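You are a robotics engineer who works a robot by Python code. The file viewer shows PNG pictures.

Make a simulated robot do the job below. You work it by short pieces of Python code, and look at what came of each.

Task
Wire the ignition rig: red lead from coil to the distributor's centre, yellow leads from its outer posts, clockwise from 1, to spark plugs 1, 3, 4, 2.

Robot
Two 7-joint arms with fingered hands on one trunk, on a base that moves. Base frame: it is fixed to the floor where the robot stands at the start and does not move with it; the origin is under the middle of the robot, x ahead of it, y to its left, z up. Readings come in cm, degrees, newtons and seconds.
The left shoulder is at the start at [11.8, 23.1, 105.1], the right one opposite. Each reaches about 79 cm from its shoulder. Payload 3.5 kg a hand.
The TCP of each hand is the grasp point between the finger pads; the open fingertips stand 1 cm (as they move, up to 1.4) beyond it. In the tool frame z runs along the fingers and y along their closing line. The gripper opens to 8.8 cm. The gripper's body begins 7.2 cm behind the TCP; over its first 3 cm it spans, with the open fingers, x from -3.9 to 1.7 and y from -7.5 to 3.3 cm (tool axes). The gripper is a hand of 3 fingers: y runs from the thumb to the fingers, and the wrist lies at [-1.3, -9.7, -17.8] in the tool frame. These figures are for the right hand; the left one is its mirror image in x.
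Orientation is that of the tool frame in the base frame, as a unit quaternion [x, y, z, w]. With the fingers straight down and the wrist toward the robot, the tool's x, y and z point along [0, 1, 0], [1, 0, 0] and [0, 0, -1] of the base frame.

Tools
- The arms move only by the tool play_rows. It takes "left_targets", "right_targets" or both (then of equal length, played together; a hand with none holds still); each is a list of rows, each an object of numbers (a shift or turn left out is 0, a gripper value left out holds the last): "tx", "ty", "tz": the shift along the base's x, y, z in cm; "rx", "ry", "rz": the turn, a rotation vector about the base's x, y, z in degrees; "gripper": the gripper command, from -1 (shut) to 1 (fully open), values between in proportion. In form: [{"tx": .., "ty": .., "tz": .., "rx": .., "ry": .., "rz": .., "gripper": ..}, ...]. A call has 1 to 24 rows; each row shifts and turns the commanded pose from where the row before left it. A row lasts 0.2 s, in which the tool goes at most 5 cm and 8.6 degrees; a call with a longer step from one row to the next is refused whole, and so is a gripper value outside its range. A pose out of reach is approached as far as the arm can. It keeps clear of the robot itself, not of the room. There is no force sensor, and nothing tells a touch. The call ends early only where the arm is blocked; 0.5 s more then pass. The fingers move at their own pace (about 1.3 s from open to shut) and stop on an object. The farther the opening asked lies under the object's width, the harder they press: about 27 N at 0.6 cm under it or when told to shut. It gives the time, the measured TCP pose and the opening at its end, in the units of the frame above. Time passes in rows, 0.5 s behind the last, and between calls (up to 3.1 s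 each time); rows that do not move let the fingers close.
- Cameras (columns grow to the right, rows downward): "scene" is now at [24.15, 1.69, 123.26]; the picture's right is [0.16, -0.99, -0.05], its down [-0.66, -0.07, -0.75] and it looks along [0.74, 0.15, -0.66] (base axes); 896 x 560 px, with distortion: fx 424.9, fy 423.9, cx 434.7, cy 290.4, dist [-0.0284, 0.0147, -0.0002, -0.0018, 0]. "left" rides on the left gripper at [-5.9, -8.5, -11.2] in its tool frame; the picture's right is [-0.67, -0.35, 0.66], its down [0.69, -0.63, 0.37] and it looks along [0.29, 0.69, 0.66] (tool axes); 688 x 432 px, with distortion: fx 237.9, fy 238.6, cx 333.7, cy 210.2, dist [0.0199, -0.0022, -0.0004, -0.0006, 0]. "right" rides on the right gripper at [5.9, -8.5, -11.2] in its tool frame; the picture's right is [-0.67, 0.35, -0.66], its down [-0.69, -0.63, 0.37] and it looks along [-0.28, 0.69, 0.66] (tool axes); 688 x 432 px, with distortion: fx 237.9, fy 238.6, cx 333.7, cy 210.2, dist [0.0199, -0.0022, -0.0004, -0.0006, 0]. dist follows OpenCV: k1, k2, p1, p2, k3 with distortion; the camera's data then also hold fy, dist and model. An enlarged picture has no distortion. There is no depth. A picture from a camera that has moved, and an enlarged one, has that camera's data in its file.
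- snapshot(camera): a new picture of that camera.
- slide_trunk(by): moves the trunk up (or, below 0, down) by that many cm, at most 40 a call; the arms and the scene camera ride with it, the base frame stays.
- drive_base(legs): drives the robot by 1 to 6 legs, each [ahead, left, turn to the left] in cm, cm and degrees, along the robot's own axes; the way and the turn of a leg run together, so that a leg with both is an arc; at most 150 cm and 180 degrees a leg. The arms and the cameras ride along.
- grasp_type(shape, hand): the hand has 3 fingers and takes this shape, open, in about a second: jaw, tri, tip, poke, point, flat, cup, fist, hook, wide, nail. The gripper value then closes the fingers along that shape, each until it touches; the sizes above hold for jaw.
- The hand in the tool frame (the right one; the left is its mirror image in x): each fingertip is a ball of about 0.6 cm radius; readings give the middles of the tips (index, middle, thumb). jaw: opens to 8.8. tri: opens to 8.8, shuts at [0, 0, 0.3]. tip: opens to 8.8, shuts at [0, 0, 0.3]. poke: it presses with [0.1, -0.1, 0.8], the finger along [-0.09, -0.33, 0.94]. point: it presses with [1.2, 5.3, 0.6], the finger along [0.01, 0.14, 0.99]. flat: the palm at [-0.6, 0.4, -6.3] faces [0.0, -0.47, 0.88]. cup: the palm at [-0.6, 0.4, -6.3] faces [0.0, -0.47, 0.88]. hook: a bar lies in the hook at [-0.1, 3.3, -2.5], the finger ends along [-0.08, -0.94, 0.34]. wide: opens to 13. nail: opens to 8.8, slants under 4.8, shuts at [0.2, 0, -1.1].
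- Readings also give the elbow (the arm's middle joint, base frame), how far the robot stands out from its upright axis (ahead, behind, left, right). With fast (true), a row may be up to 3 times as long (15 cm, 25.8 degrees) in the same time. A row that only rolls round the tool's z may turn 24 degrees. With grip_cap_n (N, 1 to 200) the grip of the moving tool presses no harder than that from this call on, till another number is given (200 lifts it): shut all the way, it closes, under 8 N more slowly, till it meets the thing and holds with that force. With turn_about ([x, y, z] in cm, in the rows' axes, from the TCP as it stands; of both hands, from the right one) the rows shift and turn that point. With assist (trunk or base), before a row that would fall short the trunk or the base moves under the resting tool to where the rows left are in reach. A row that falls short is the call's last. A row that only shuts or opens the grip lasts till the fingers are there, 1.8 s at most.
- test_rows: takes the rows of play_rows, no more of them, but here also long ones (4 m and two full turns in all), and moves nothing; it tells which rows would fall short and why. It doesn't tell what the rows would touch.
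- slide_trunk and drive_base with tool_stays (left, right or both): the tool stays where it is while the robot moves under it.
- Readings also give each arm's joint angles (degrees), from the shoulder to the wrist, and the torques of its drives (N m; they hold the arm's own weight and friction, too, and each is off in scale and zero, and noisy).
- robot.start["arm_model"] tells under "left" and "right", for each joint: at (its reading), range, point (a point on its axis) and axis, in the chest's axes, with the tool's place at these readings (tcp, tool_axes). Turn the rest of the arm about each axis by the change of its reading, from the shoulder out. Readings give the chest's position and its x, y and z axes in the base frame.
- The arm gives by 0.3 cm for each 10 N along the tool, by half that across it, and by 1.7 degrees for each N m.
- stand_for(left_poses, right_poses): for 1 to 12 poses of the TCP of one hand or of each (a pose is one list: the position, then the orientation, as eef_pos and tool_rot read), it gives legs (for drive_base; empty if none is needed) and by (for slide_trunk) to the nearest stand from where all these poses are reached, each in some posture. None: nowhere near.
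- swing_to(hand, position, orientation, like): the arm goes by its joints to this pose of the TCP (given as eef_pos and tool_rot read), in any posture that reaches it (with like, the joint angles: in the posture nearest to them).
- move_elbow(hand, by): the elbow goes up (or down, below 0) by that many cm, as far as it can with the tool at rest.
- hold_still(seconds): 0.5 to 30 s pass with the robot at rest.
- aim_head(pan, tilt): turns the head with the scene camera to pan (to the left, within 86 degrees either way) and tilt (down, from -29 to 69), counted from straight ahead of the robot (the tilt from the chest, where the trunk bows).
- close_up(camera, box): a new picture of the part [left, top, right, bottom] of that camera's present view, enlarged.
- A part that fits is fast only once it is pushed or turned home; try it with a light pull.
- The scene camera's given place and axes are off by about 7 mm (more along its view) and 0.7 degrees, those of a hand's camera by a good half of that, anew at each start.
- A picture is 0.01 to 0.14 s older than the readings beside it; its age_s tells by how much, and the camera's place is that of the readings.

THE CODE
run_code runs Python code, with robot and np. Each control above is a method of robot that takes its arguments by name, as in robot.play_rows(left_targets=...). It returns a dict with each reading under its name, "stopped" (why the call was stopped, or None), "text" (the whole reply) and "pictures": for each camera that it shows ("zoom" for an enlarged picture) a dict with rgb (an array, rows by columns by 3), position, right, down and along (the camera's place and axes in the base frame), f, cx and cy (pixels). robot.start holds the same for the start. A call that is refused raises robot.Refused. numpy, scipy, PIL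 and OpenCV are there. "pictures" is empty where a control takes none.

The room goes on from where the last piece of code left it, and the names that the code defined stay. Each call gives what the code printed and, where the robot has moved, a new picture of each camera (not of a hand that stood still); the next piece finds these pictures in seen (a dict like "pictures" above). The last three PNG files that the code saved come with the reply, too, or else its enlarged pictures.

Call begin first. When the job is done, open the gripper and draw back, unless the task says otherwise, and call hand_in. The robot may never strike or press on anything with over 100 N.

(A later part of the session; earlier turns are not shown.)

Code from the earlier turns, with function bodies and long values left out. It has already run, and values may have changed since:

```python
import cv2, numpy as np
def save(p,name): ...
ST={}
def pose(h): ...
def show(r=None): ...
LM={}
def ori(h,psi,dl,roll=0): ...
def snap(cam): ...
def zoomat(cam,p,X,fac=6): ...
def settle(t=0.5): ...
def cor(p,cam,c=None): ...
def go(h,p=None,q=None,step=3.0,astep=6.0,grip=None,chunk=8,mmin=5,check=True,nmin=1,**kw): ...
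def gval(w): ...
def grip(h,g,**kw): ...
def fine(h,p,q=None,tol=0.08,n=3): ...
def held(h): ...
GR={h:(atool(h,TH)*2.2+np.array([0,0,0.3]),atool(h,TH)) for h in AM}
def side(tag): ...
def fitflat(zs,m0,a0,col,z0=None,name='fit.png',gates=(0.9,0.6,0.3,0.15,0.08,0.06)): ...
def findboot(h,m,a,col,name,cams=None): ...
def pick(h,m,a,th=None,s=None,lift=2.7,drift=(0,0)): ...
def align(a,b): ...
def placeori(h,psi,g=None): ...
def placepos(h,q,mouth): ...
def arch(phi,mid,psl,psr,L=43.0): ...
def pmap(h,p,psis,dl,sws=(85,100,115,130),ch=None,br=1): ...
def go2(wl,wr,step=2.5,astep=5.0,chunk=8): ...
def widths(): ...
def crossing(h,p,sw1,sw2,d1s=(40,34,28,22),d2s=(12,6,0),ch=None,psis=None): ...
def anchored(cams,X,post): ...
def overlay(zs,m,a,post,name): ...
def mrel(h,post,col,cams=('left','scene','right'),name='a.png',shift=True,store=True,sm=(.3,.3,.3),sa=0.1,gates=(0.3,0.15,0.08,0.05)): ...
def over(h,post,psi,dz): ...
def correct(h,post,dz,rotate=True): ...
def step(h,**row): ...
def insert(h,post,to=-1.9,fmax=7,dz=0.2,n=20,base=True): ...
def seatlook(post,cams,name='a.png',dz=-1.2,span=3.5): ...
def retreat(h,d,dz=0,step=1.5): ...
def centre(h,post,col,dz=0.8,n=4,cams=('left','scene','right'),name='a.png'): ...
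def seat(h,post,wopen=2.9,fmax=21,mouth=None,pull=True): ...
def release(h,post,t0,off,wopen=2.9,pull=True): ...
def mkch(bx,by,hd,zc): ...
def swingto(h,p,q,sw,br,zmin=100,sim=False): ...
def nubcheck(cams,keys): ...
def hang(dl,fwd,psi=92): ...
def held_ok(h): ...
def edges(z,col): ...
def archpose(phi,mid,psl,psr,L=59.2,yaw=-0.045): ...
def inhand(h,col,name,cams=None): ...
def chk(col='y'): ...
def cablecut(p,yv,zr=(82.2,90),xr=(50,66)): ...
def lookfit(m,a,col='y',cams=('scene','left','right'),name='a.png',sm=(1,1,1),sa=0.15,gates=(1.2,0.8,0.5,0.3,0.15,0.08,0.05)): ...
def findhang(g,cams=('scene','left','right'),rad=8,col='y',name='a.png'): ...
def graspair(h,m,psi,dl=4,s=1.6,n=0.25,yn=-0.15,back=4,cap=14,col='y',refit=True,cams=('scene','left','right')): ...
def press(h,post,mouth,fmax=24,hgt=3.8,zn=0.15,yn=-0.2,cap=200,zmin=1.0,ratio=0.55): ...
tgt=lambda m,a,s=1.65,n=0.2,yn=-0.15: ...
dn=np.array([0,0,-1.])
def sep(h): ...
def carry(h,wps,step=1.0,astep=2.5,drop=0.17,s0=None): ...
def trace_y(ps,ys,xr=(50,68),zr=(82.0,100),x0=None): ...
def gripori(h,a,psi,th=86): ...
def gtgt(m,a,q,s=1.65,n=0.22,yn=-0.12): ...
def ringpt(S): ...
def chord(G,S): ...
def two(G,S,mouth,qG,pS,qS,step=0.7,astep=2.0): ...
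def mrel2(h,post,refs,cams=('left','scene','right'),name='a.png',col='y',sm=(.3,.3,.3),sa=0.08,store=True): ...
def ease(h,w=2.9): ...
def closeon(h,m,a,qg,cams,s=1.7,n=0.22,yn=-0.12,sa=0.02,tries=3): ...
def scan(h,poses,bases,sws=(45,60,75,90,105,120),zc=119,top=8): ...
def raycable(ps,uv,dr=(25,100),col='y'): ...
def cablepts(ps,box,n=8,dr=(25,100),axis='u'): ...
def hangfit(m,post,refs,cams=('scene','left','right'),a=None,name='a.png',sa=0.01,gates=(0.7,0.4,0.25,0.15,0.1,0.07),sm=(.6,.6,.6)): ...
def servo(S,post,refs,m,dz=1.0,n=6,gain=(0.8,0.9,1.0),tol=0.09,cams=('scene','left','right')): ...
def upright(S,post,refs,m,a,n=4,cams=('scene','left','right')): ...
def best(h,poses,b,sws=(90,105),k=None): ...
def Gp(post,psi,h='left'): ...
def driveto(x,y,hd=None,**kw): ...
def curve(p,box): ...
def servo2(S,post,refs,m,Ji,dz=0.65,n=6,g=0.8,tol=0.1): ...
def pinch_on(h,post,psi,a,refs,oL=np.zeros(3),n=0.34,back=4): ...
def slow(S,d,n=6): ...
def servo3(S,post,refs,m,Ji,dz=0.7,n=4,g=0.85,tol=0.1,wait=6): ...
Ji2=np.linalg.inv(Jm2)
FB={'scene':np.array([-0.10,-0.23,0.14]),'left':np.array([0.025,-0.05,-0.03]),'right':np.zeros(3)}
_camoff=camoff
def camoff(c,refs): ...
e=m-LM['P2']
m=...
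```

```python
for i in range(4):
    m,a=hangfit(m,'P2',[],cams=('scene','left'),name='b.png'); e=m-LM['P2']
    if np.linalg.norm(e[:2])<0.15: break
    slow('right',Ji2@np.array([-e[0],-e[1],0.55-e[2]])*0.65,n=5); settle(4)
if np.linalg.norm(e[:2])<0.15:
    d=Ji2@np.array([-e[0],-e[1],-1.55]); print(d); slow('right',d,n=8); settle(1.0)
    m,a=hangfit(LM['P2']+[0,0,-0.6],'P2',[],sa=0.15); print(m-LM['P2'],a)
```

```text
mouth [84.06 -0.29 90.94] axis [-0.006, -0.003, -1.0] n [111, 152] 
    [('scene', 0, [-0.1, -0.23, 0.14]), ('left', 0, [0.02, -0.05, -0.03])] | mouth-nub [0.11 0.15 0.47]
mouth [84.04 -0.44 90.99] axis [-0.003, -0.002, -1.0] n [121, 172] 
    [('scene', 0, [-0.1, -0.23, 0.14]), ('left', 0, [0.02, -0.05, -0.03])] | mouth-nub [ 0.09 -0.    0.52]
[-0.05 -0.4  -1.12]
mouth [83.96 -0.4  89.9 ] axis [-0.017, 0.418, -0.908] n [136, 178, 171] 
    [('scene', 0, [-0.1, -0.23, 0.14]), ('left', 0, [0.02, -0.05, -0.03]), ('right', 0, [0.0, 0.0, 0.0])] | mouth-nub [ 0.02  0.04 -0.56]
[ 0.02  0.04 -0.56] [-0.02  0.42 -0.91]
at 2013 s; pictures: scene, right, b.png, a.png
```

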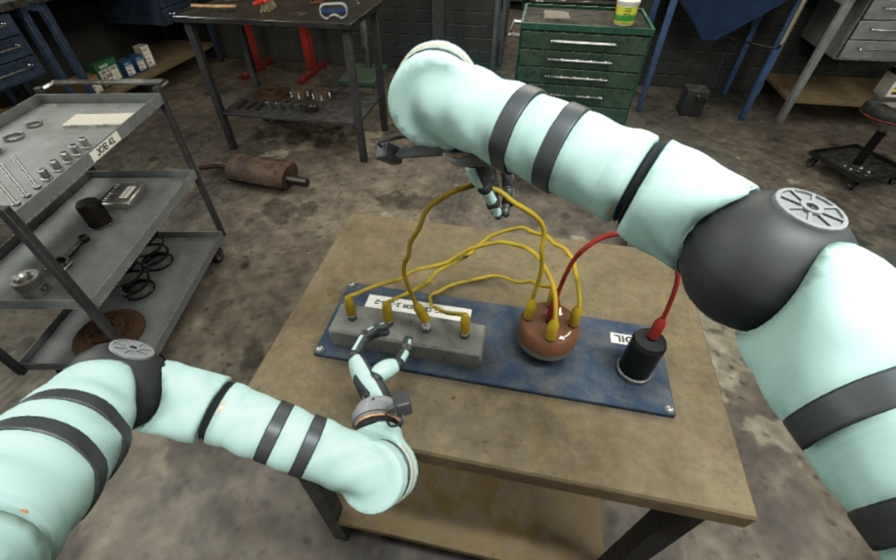

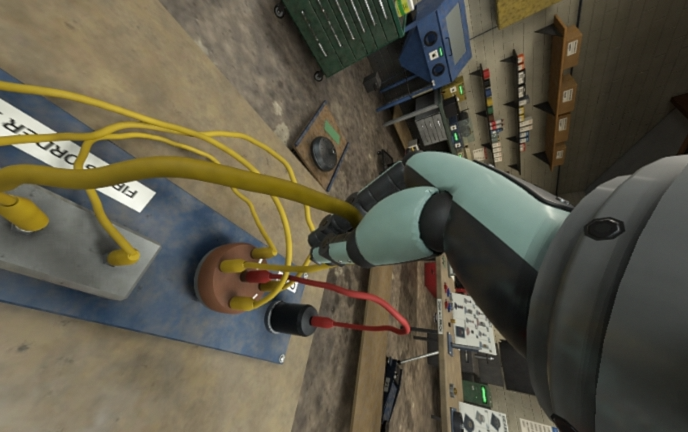

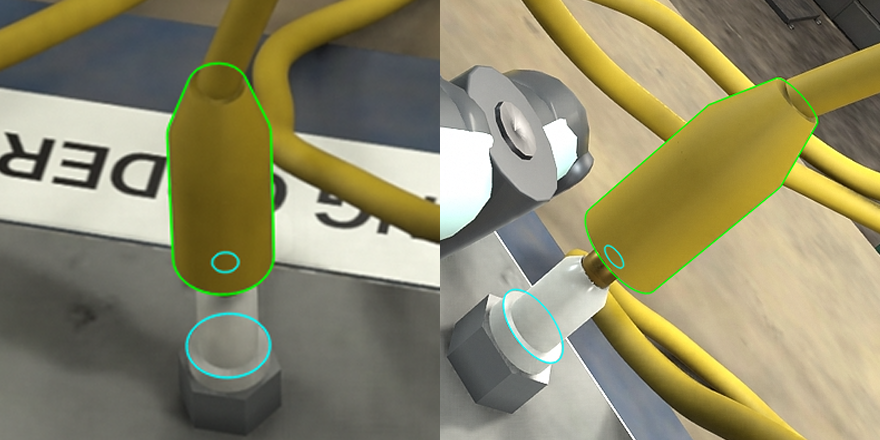

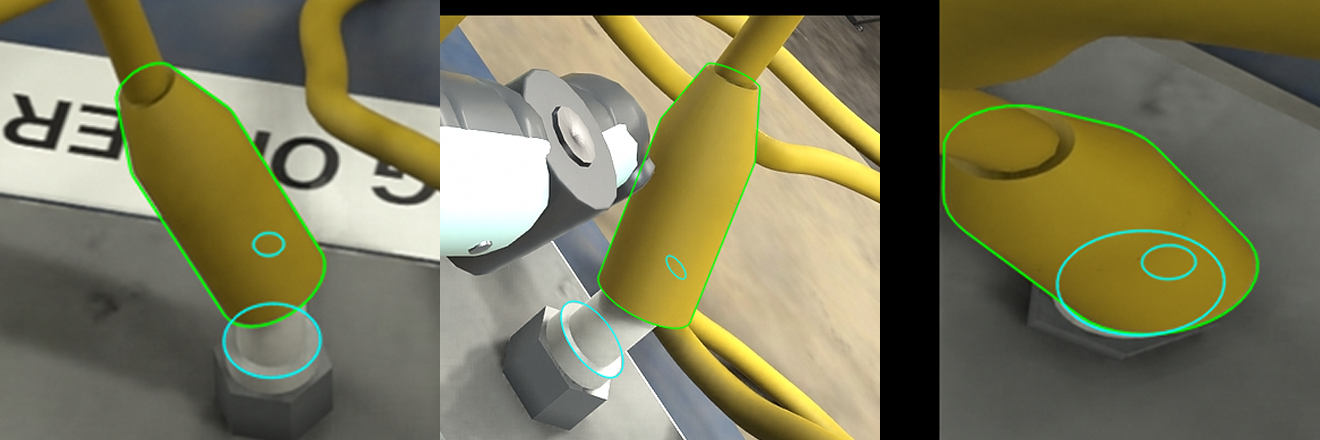

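```python
for i in range(3):
    slow('right',[0,0.6,0.7],n=6); settle(1.0)
    m,a=hangfit(m,'P2',[],a=a,sa=0.15); print(ST['right_fingertips'])
    if a[1]<0.12 or m[2]-LM['P2'][2]>-0.4: break
```

```text
mouth [84.08 -0.29 89.96] axis [-0.013, 0.444, -0.896] n [110, 163, 108] 
    [('scene', 0, [-0.1, -0.23, 0.14]), ('left', 0, [0.02, -0.05, -0.03]), ('right', 0, [0.0, 0.0, 0.0])] | mouth-nub [ 0.13  0.15 -0.51]
[[0.6, 0.27, 0.43], [-0.86, 0.08, 0.38], [0.04, -0.32, 0.35]]
mouth [83.87 -0.41 89.88] axis [-0.05, 0.415, -0.909] n [138, 182] 
    [('scene', 0, [-0.1, -0.23, 0.14]), ('left', 0, [0.02, -0.05, -0.03])] | mouth-nub [-0.08  0.03 -0.59]
[[0.6, 0.27, 0.43], [-0.86, 0.08, 0.38], [0.04, -0.32, 0.35]]
mouth [84.63  0.22 90.05] axis [0.484, 0.091, -0.87] n [12, 30] 
    [('scene', 0, [-0.1, -0.23, 0.14]), ('left', 0, [0.02, -0.05, -0.03])] | mouth-nub [ 0.68  0.66 -0.42]
[[0.6, 0.27, 0.43], [-0.86, 0.08, 0.38], [0.04, -0.32, 0.35]]
at 2021 s; pictures: scene, right, a.png
```

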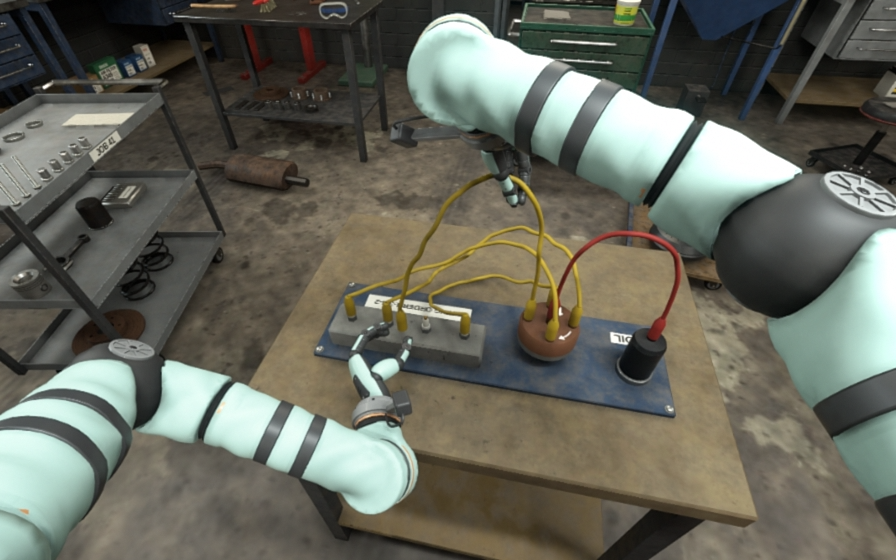

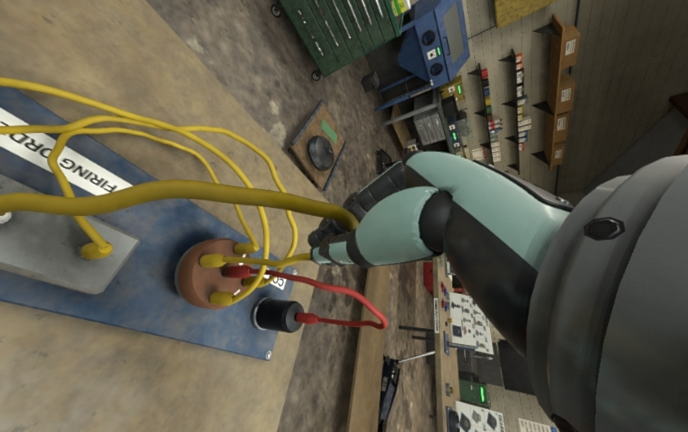

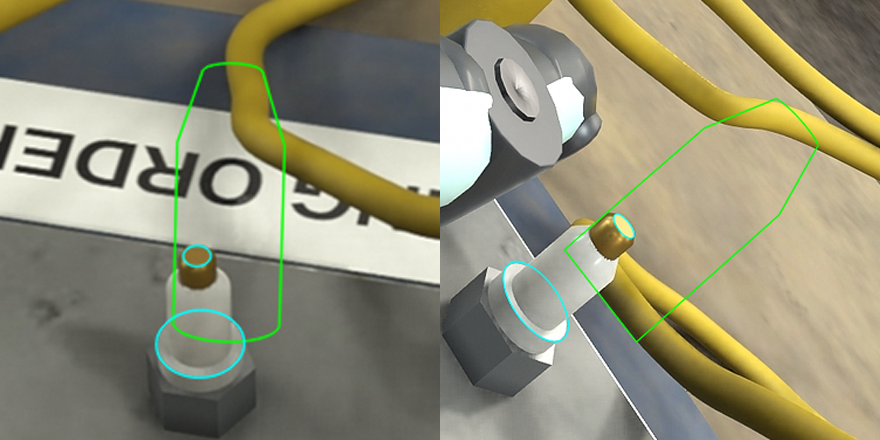

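```python
settle(4)
ps=[cor(snap(c),c) for c in ('scene','left','right')]
save(zoomat('scene',ps[0],ringpt('right'),4),'b.png'); save(ps[1],'c.png')
m,a=findhang(np.array([86,-3.6,90.0]),cams=('scene','left'),rad=2.0); m,a=hangfit(m,'P2',['P2'],cams=('scene','left'),sa=0.05); print(pose('right')[0])
```

```text
coarse [87.2 -4.4 91.2] 1.79
mouth [87.05 -4.37 90.91] axis [0.118, 0.008, -0.993] n [100, 36] 
mouth [87.41 -4.   91.22] axis [-0.018, -0.004, -1.0] n [127, 57] 
    [('scene', 1, [-0.1, -0.23, 0.14]), ('left', 1, [0.04, -0.05, -0.06])] | mouth-nub [ 3.46 -3.56  0.75]
[ 82.39  11.13 115.24]
at 2028 s; pictures: scene, b.png, c.png, a.png
```

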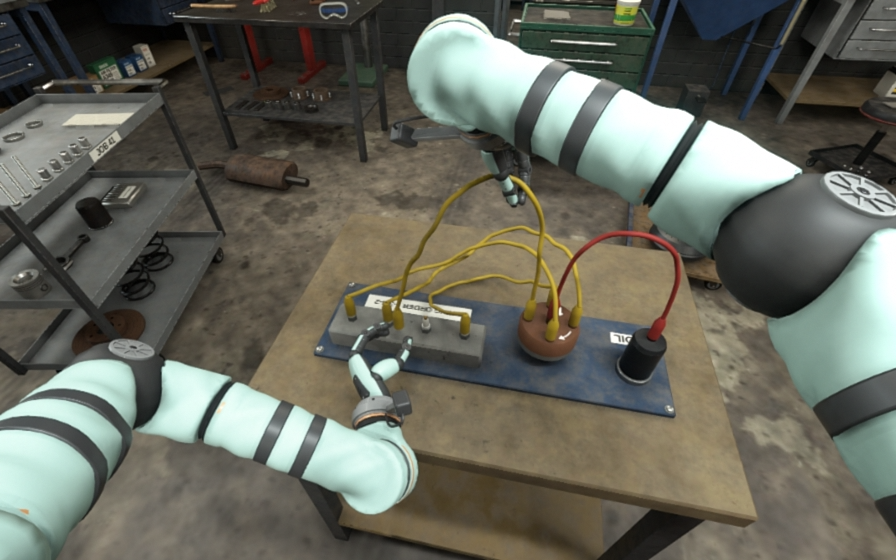

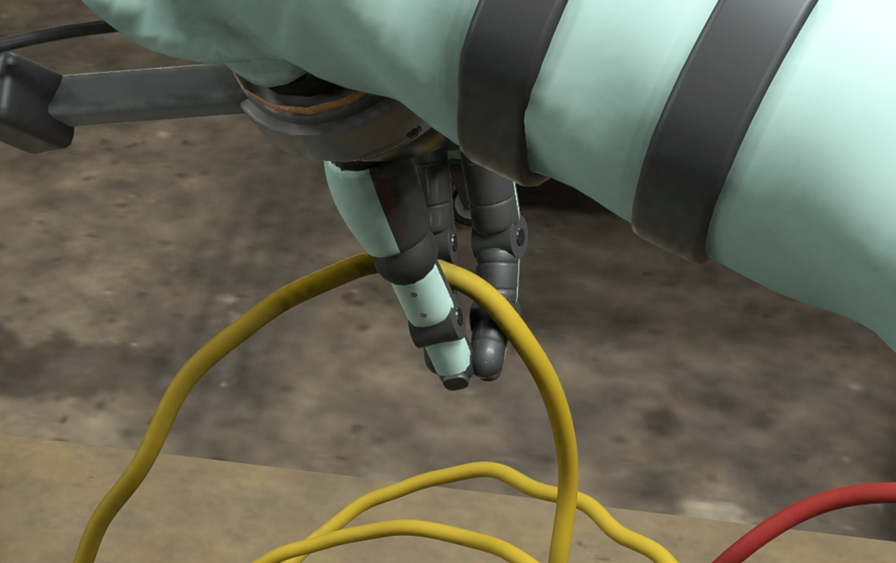

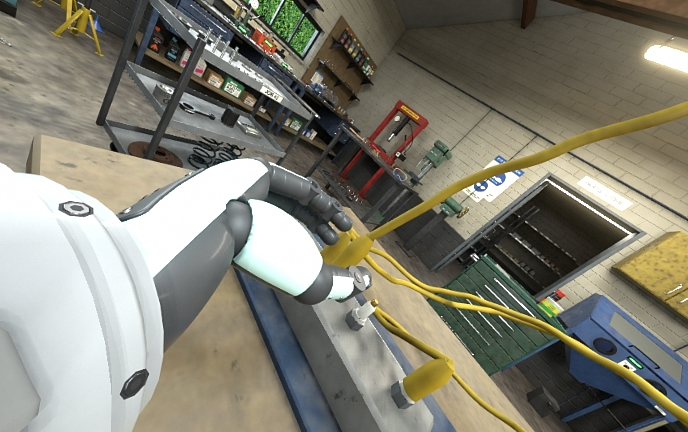

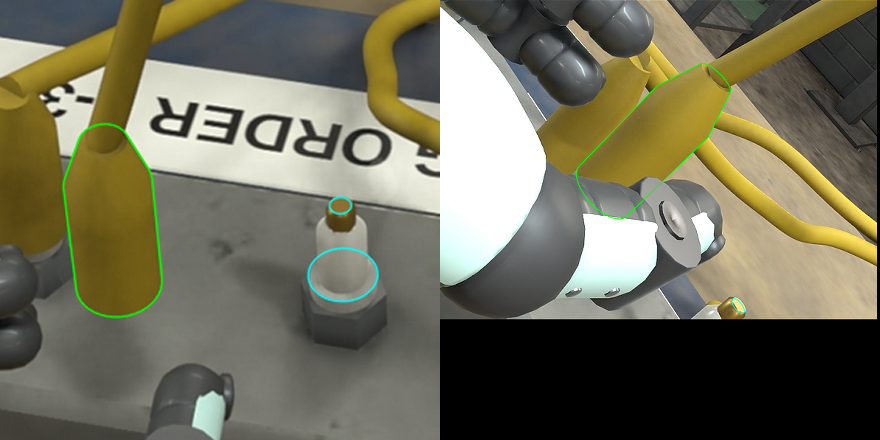

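```python
settle(12)
m,a=hangfit(m,'P2',['P2'],cams=('scene','left'),sa=0.02)
qg=ori('left',166,4); zz=qg.apply([0,0,1]); grip('left',gval(3.1),grip_cap_n=14)
T=gtgt(m,dn,qg,s=1.7,n=0.3)
go('left',T-3.0*zz,qg,step=1.0); print(fine('left',T-3.0*zz,qg,n=2,tol=0.1)); settle(2)
m,a=hangfit(m,'P2',['P2'],cams=('scene','left'),sa=0.02,name='b.png'); p_,q_=pose('left'); print(q_.inv().apply(m+[0,0,1.7]-p_)); show()
```

```text
mouth [87.06 -4.03 91.11] axis [-0.02, -0.009, -1.0] n [146, 102] 
    [('scene', 1, [-0.1, -0.22, 0.14]), ('left', 1, [0.04, -0.05, -0.06])] | mouth-nub [ 3.11 -3.59  0.65]
[ 0.04 -0.08 -0.07]
mouth [86.98 -4.01 91.06] axis [-0.011, -0.002, -1.0] n [146, 121] 
    [('scene', 1, [-0.1, -0.24, 0.14]), ('left', 1, [-0.02, 0.01, 0.05])] | mouth-nub [ 3.03 -3.57  0.6 ]
[-0.02 -0.09  3.55]
left [90.39 -4.97 93.  ] x [ 0.07 -0.01 -1.  ] y [-0.25 -0.97 -0.01] z [-0.97  0.25 -0.07] w 3.16 q [55.7, 40.5, -97.6, 101.9, 108.0, 125.0, -15.0] elb [116.31, -23.19, 109.3]
right [ 82.53  11.34 115.29] x [-0.22 -0.93 -0.29] y [-0.97  0.22  0.  ] z [ 0.06  0.29 -0.96] w 0.0 q [100.7, 13.5, -65.5, 56.9, 99.0, -132.9, 116.4] elb [104.01, 30.34, 128.14]
t 2046.8 base [139.7, 16.77, -174.8] chest [140.78, 16.73, 122.98] trunk [-30.6, 14.9] out [61.7, 24.8, 44.8, 30.4]
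at 2047 s; pictures: scene, left, a.png, b.png
```

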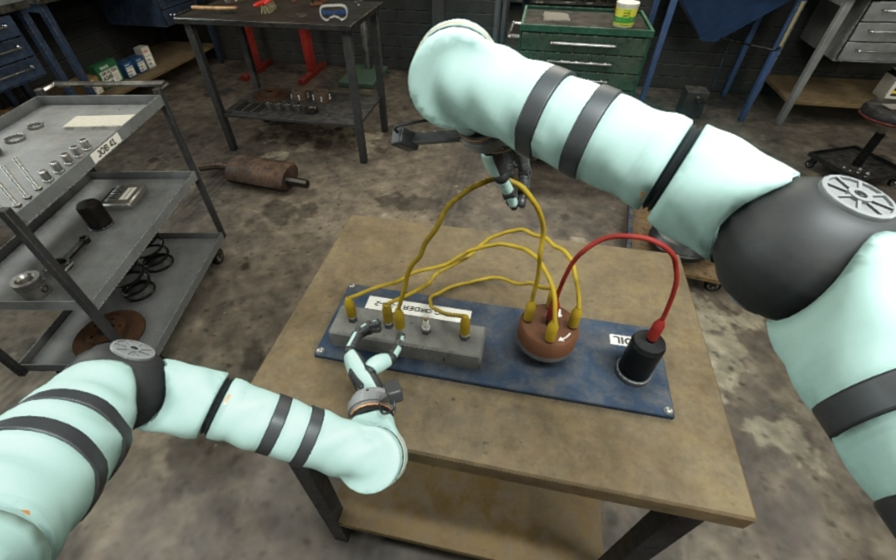

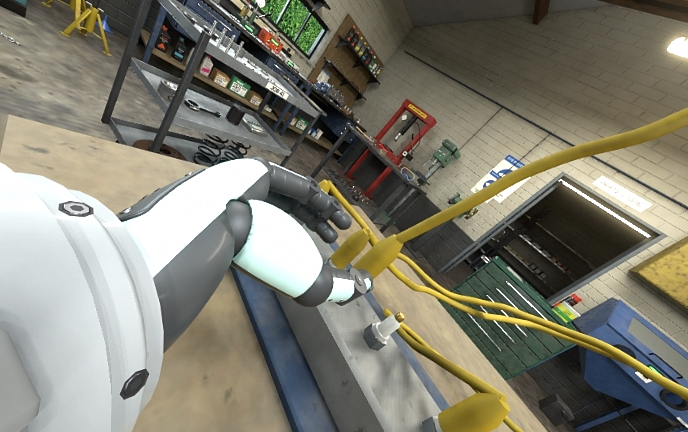

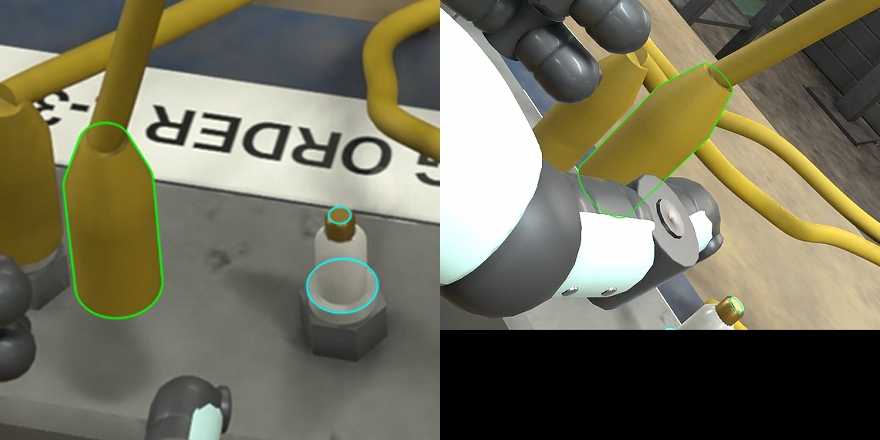

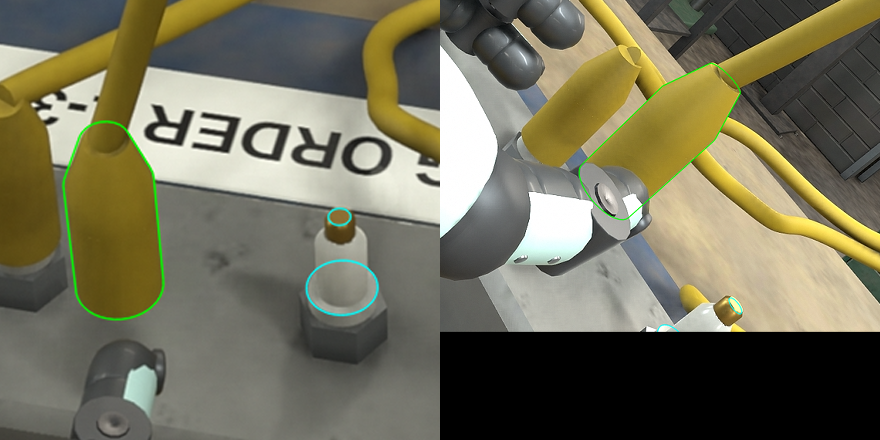

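```python
ok=closeon('left',m,dn,qg,('left',),s=1.7,n=0.3,sa=0.02); print(ok)
if ok:
    m,a=mrel2('left','P2',['P2'],sa=0.1,name='c.png'); print(a)
```

```text
fine [-0.06 -0.11  0.16]
mouth [88.27 -3.6  91.21] axis [0.042, -0.032, -0.999] n [76] 
tool [ 0.09 -0.99 -0.8 ]
fine [-0.09 -0.1  -0.03]
mouth [86.77 -4.04 91.05] axis [0.001, 0.001, -1.0] n [128] 
tool [0.04 0.56 1.59]
fine [-0.04  0.13 -0.02]
mouth [86.93 -3.91 90.98] axis [-0.003, -0.001, -1.0] n [114] 
tool [ 0.06 -0.18  0.1 ]
False
at 2061 s; pictures: scene, left, b.png
```

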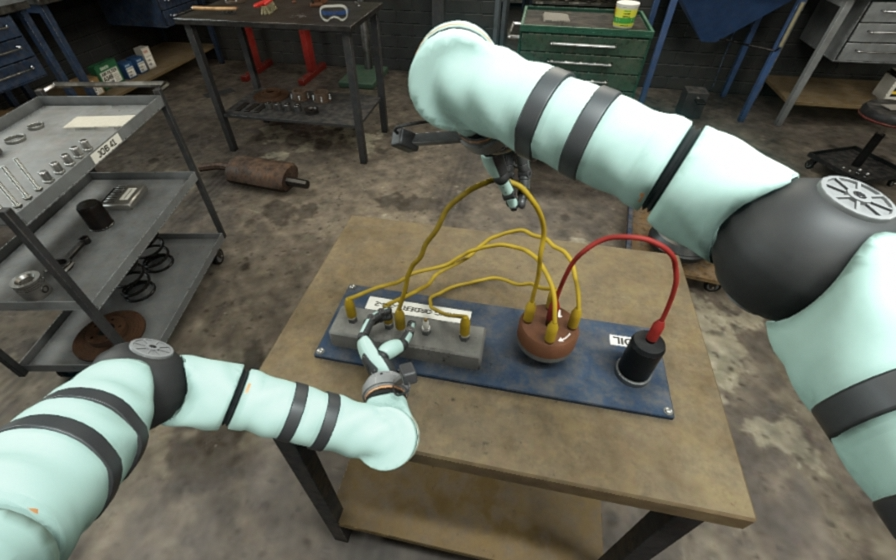

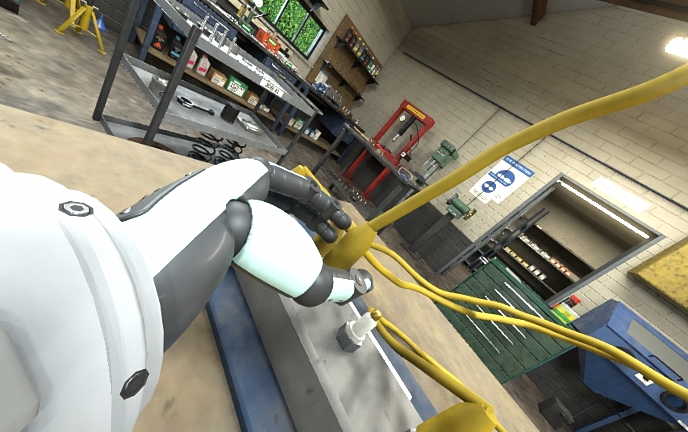

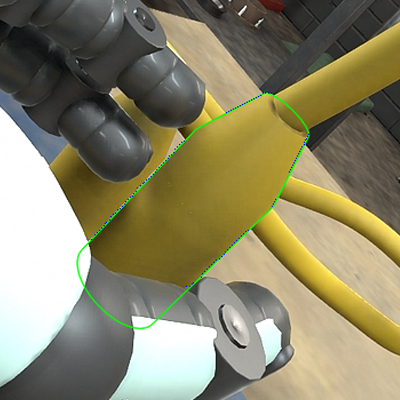

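```python
m=np.array([86.95,-3.97,91.02])
T=gtgt(m,dn,qg,s=1.7,n=0.3); go('left',T,qg,step=0.3,check=False); print(fine('left',T,qg,n=3,tol=0.09)); settle(2)
m,a=hangfit(m,'P2',['P2'],cams=('scene','left'),sa=0.02,name='b.png',sm=(.1,.1,.1),gates=(0.25,0.15,0.1,0.07)); p_,q_=pose('left'); e=q_.inv().apply(m+[0,0,1.7]-p_); print(e)
if 0.15<e[2]<0.42 and abs(e[1]+0.12)<0.35:
    grip('left',-1,grip_cap_n=14); settle(0.8); p_,q_=pose('left'); GR['left']=(q_.inv().apply(m-p_),q_.inv().apply(a)); print('closed',sep('left'),ST['left_gripper_width'],ST['left_fingertips'])
    m,a=mrel2('left','P2',['P2'],sa=0.08,name='c.png',cams=('left','scene'),sm=(.15,.15,.15)); print(a)
```

```text
[0.02 0.02 0.05]
mouth [86.83 -3.92 90.98] axis [-0.018, -0.007, -1.0] n [144, 103] 
    [('scene', 1, [-0.11, -0.23, 0.15]), ('left', 1, [-0.02, 0.01, 0.04])] | mouth-nub [ 2.88 -3.48  0.52]
[ 0.08 -0.12  0.44]
at 2067 s; pictures: scene, b.png
```

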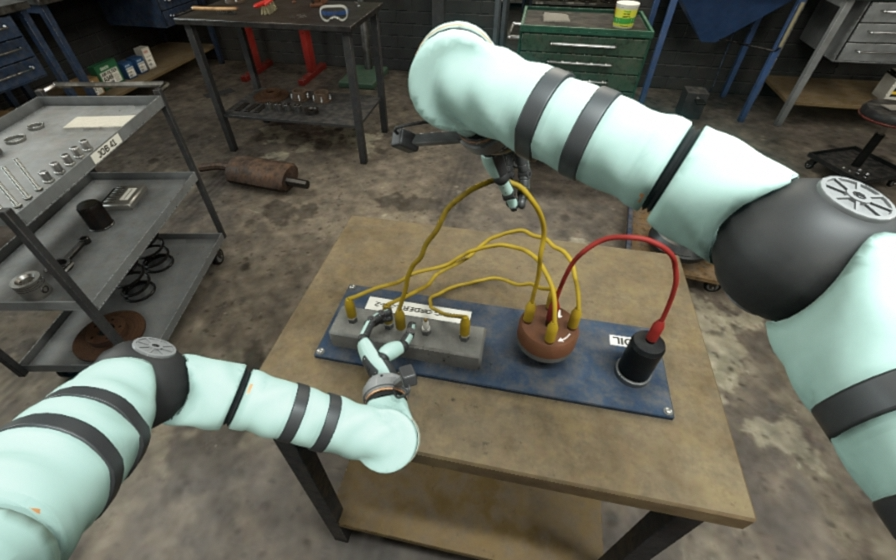

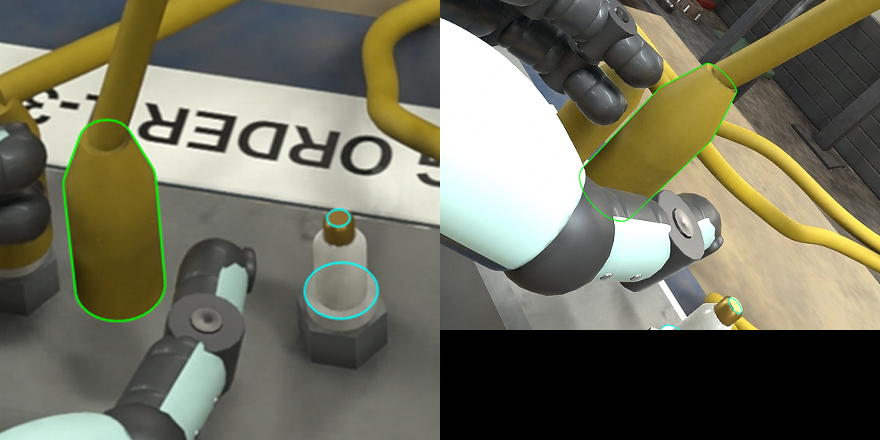

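```python
step('left',tx=-0.15,ty=0.04); settle(1.0); p_,q_=pose('left'); e=q_.inv().apply(m+[0,0,1.7]-p_); print(e)
grip('left',-1,grip_cap_n=14); settle(0.8); p_,q_=pose('left'); GR['left']=(q_.inv().apply(m-p_),q_.inv().apply(a)); print('closed',sep('left'),ST['left_gripper_width'],ST['left_fingertips'])
m,a=mrel2('left','P2',['P2'],sa=0.08,name='c.png',cams=('left','scene'),sm=(.15,.15,.15)); print(a)
```

```text
[ 0.02 -0.12  0.33]
closed 2.38 1.13 [[-0.81, 1.1, 0.29], [0.63, 0.99, 0.31], [0.1, -1.34, 0.18]]
    left 1 [ 0.01 -0.09  0.  ]
    scene 1 [-0.11 -0.23  0.15]
mouth [86.86 -3.64 91.02] axis [-0.035, 0.048, -0.998] n [87, 96] 
left s 1.73 nearest [-0.04 -0.34  0.29] theta 84 | mouth-nub [ 2.91 -3.2   0.55] tilt 3.4 sep 2.38
[-0.03  0.05 -1.  ]
at 2071 s; pictures: scene, left, c.png
```

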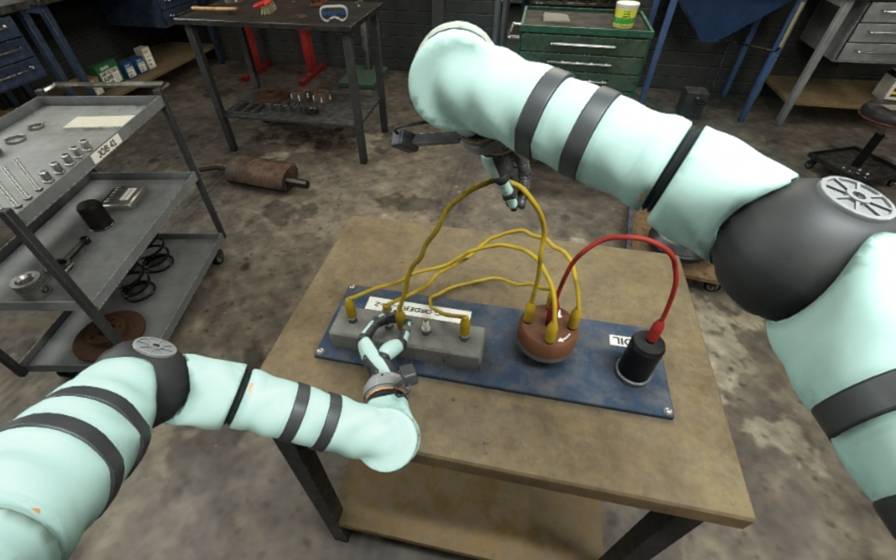

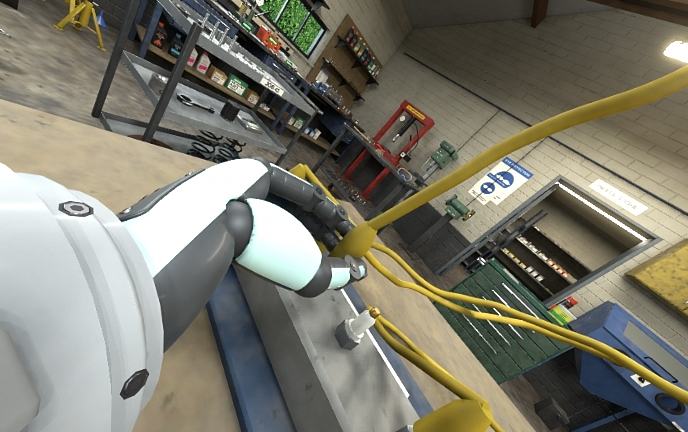

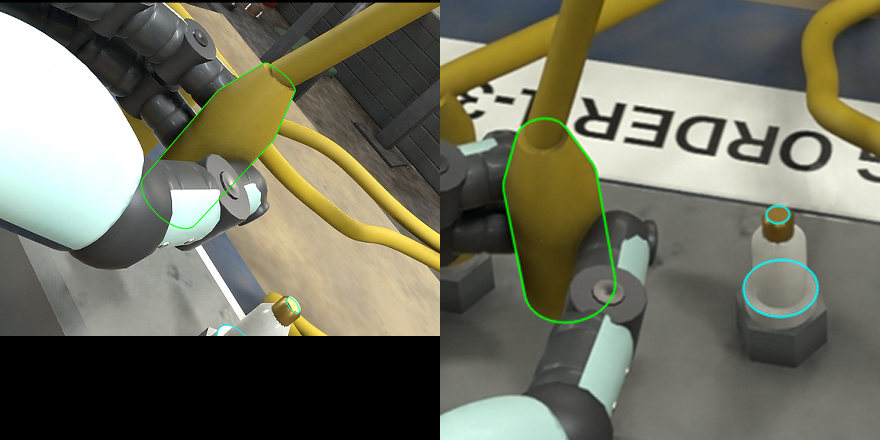

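```python
P_,Q_=over('left','P2',166,1.1); p0,q0=pose('left')
ok=carry('left',[(p0+[-0.3,1.5,0.5],Q_),(P_,Q_)],step=0.5,astep=1.5); print(ok,fine('left',P_,Q_,n=2,tol=0.1))
m,a=mrel2('left','P2',['P2'],sa=0.08,name='a.png',sm=(.15,.15,.15)); print(a)
```

```text
at [86.8 -2.6 93.2] sep 2.38 1.09
  at [84.1 -0.8 93.3] sep 2.39 1.2
True [-0.06  0.02  0.05]
    left 0 None
    scene 0 None
mouth [83.63 -0.76 91.22] axis [0.072, 0.044, -0.996] n [88, 57] 
left s 2.1 nearest [-0.01  0.17  0.59] theta 87 | mouth-nub [-0.32 -0.31  0.75] tilt 4.8 sep 2.39
[ 0.07  0.04 -1.  ]
at 2076 s; pictures: scene, left, a.png
```

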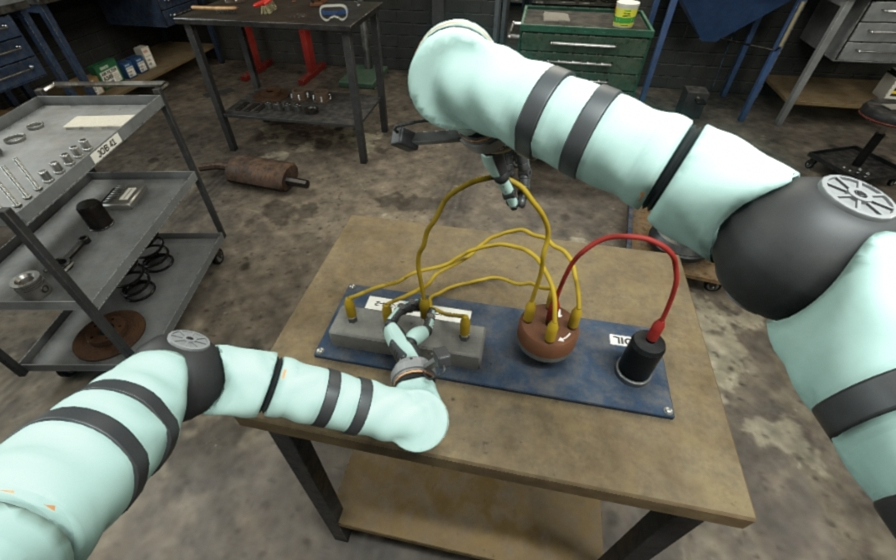

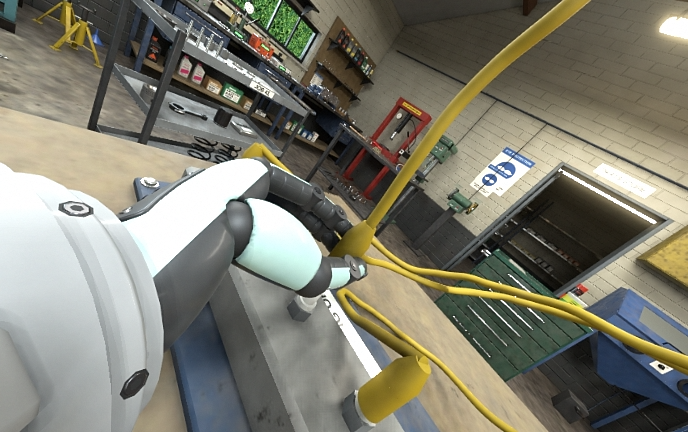

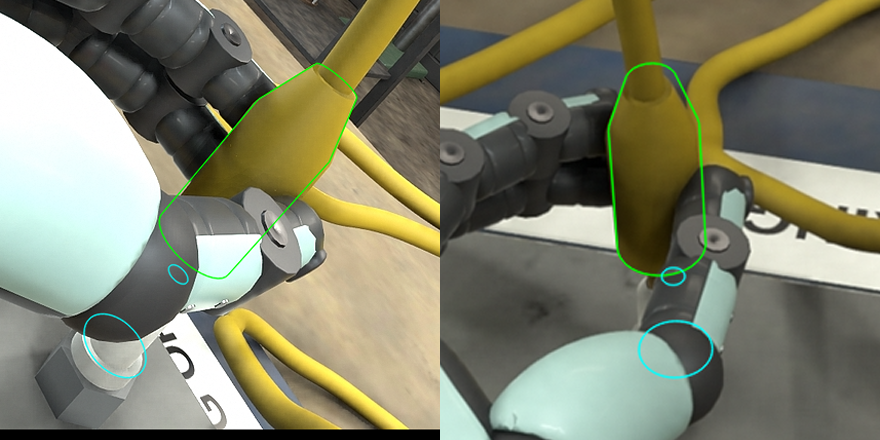

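```python
FB['left']=np.array([0.0,-0.04,0.02])
rg=pose('right')[0]+pose('right')[1].apply([0,0,-3.0]); qn=ori('right',-103,99)
go('right',rg+qn.apply([0,0,3.0]),qn,step=0.3,astep=1.2); settle(1); print(sep('left'))
def mrel3(h,post,m,a,cams=('scene','left','right'),name='a.png',sa=0.08):
    m,a=hangfit(m,post,[],cams=cams,a=a,sa=sa,name=name,sm=(.2,.2,.2),gates=(0.4,0.25,0.15,0.1,0.07))
    p,q=pose(h); GR[h]=(q.inv().apply(m-p),q.inv().apply(a)); g=GR[h]; print('s',round(g[0]@g[1],2),'nearest',g[0]-g[1]*(g[0]@g[1]),'tilt',round(np.degrees(np.arccos(-a[2])),1),'sep',sep(h)); return m,a
m,a=mrel3('left','P2',LM['P2']+[0,0,1.1],dn,cams=('scene','left'),name='b.png')
m,a=mrel3('left','P2',m,a)
```

```text
2.39
mouth [83.95 -0.48 91.39] axis [0.004, 0.034, -0.999] n [66, 108] 
    [('scene', 0, [-0.1, -0.23, 0.14]), ('left', 0, [0.0, -0.04, 0.02])] | mouth-nub [ 0.01 -0.04  0.92]
s 1.97 nearest [-0.04 -0.23  0.2 ] tilt 1.9 sep 2.39
mouth [84.08 -0.4  91.41] axis [0.026, 0.049, -0.998] n [69, 110, 102] 
    [('scene', 0, [-0.1, -0.23, 0.14]), ('left', 0, [0.0, -0.04, 0.02]), ('right', 0, [0.0, 0.0, 0.0])] | mouth-nub [0.13 0.04 0.95]
s 1.96 nearest [-0.04 -0.3   0.14] tilt 3.2 sep 2.39
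at 2081 s; pictures: scene, right, b.png, a.png
```

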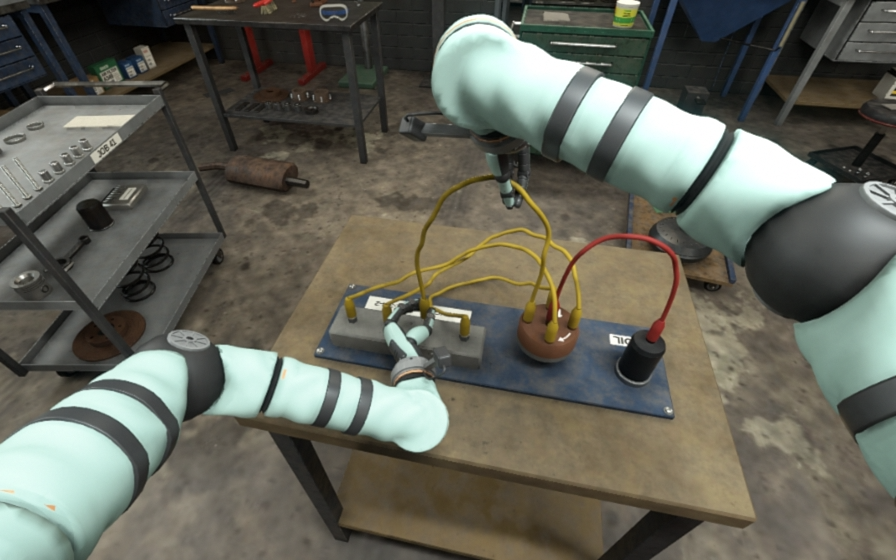

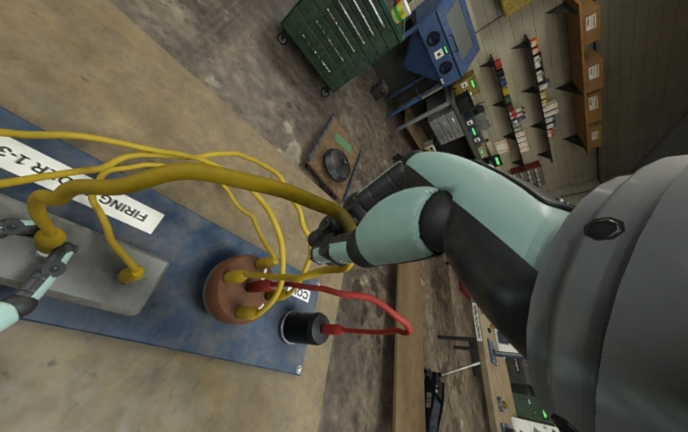

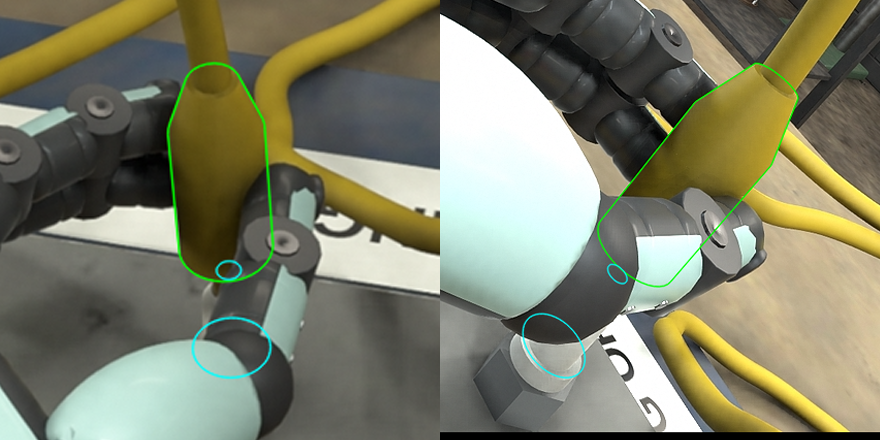

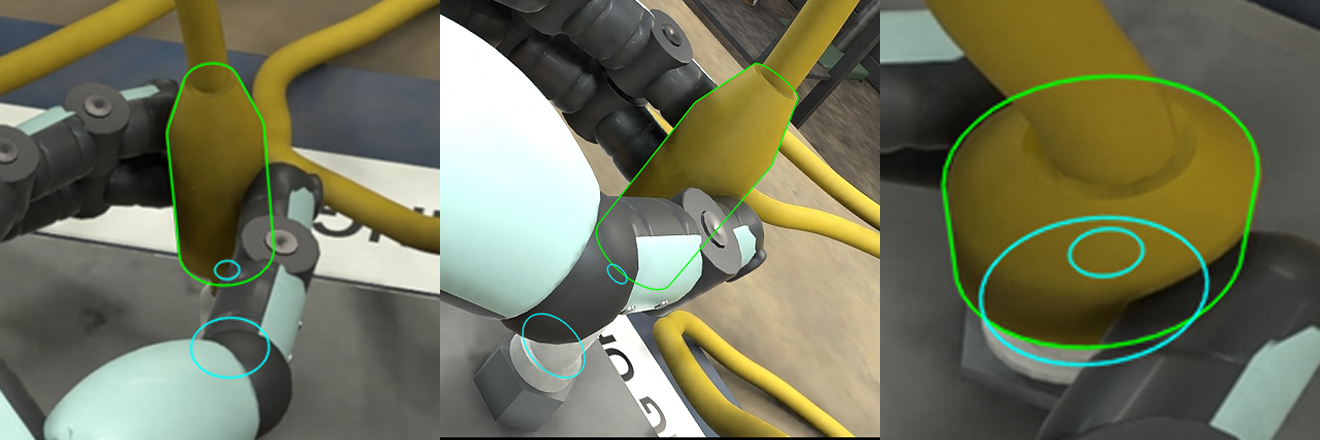

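```python
m,a=mrel3('left','P2',m,a,cams=('scene','left'),name=None or 'b.png')
correct('left','P2',0.6)
insert('left','P2',to=-0.45,fmax=4,dz=0.25)
slow('right',[0,-0.5,-1.5],n=6); settle()
m,a=held('left'); m,a=mrel3('left','P2',m,a,cams=('scene','left'),name='a.png')
```

```text
mouth [83.96 -0.48 91.39] axis [0.004, 0.034, -0.999] n [66, 110] 
    [('scene', 0, [-0.1, -0.23, 0.14]), ('left', 0, [0.0, -0.04, 0.02])] | mouth-nub [ 0.01 -0.03  0.92]
s 1.97 nearest [-0.04 -0.23  0.2 ] tilt 2.0 sep 2.39
   [ 0.01 -0.03  0.37] [-0.  0.  0.] 1.18
   [0.09 0.14 0.16] [-0.13 -0.48  0.62] 1.18
   [ 0.12 -0.05 -0.04] [-1.44  0.08  0.07] 1.18
   [-0.05 -0.05 -0.43] [-0.75 -0.25  0.41] 1.1
   [ 0.1   0.03 -0.61] [-0.87 -0.39  0.41] 1.1
mouth [83.85 -0.43 89.89] axis [0.039, 0.011, -0.999] n [75, 89] 
    [('scene', 0, [-0.1, -0.23, 0.14]), ('left', 0, [0.0, -0.04, 0.02])] | mouth-nub [-0.1   0.01 -0.57]
s 1.95 nearest [-0.05 -0.15  0.48] tilt 2.3 sep 2.35
at 2088 s; pictures: scene, right, left, b.png, a.png
```

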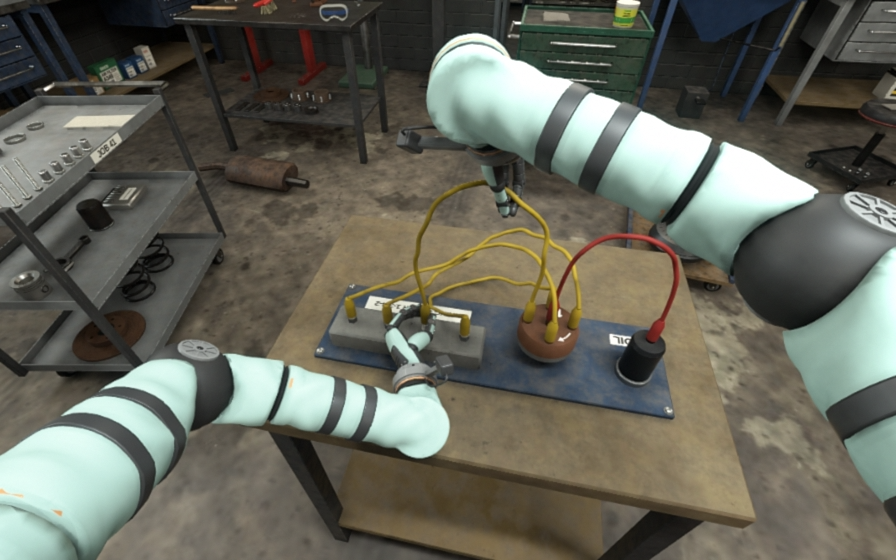

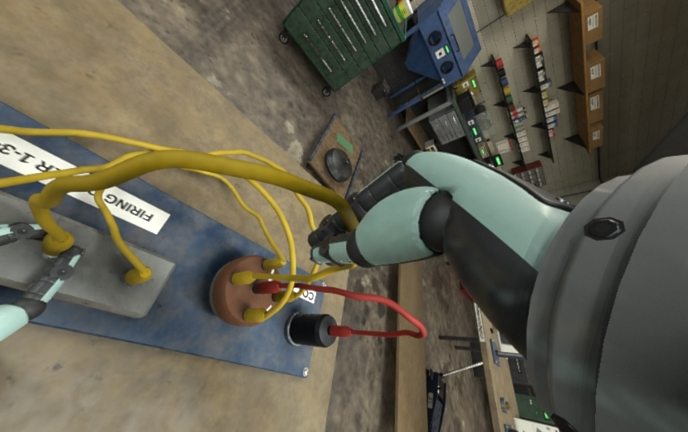

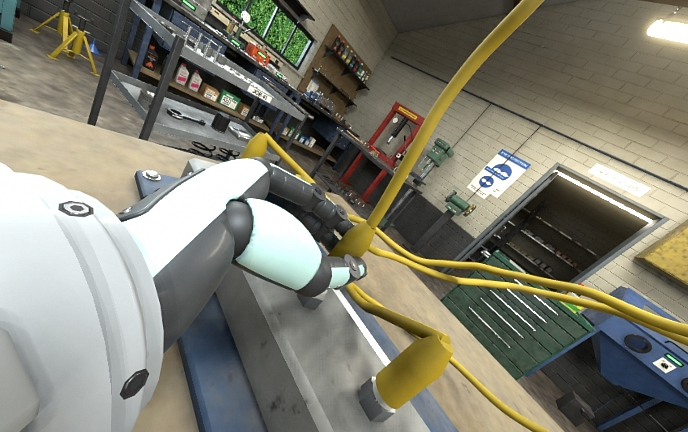

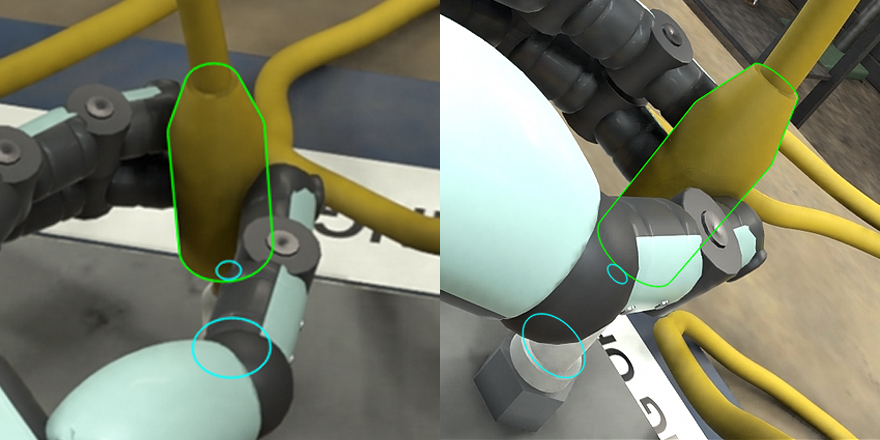

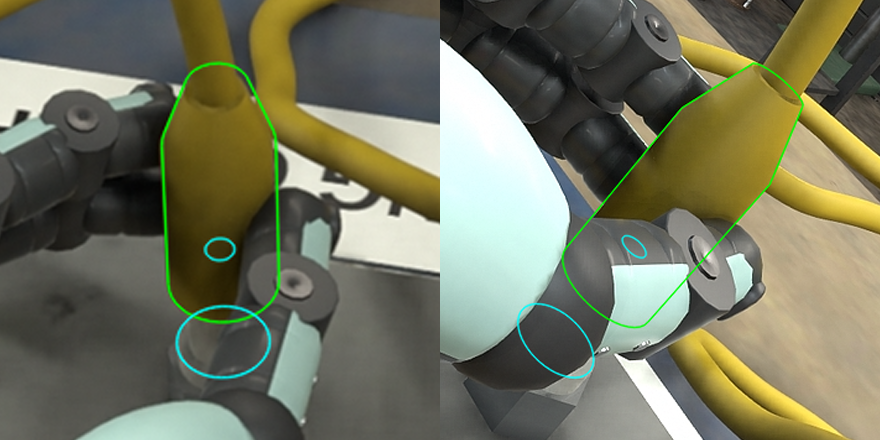

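```python
p,q=pose('left'); GR['left']=(q.inv().apply(LM['P2']+[0,0,-0.58]-p),q.inv().apply(dn))
insert('left','P2',to=-1.6,fmax=7)
ease('left',2.9)
qg=ori('left',166,5); go('left',pose('left')[0]+[0,0,0.6],qg,step=0.3,astep=2,check=False); settle()
m,a=hangfit(LM['P2']+[0,0,-1.35],'P2',[],sa=0.05,name='b.png',sm=(0.15,0.15,0.3))
```

```text
[-0.1  -0.1  -0.85] [-0.  0.  0.] 1.06
   [-0.17  0.06 -0.91] [-1.67 -1.46  1.61] 1.05
   [ 0.06 -0.08 -1.01] [-1.59 -1.46  4.1 ] 1.05
   [ 0.02 -0.01 -1.41] [-0.42 -0.78  1.98] 1.05
   [-0.14  0.   -1.58] [-0.53 -0.75  5.38] 1.06
   [ 0.    0.05 -1.57] [-2.1  -1.29  7.14] 1.14
eased [-1.13  1.3   1.56]
mouth [84.07 -0.51 89.09] axis [0.036, -0.031, -0.999] n [100, 90, 81] 
    [('scene', 0, [-0.1, -0.23, 0.14]), ('left', 0, [0.0, -0.04, 0.02]), ('right', 0, [0.0, 0.0, 0.0])] | mouth-nub [ 0.12 -0.06 -1.37]
at 2101 s; pictures: scene, left, b.png
```

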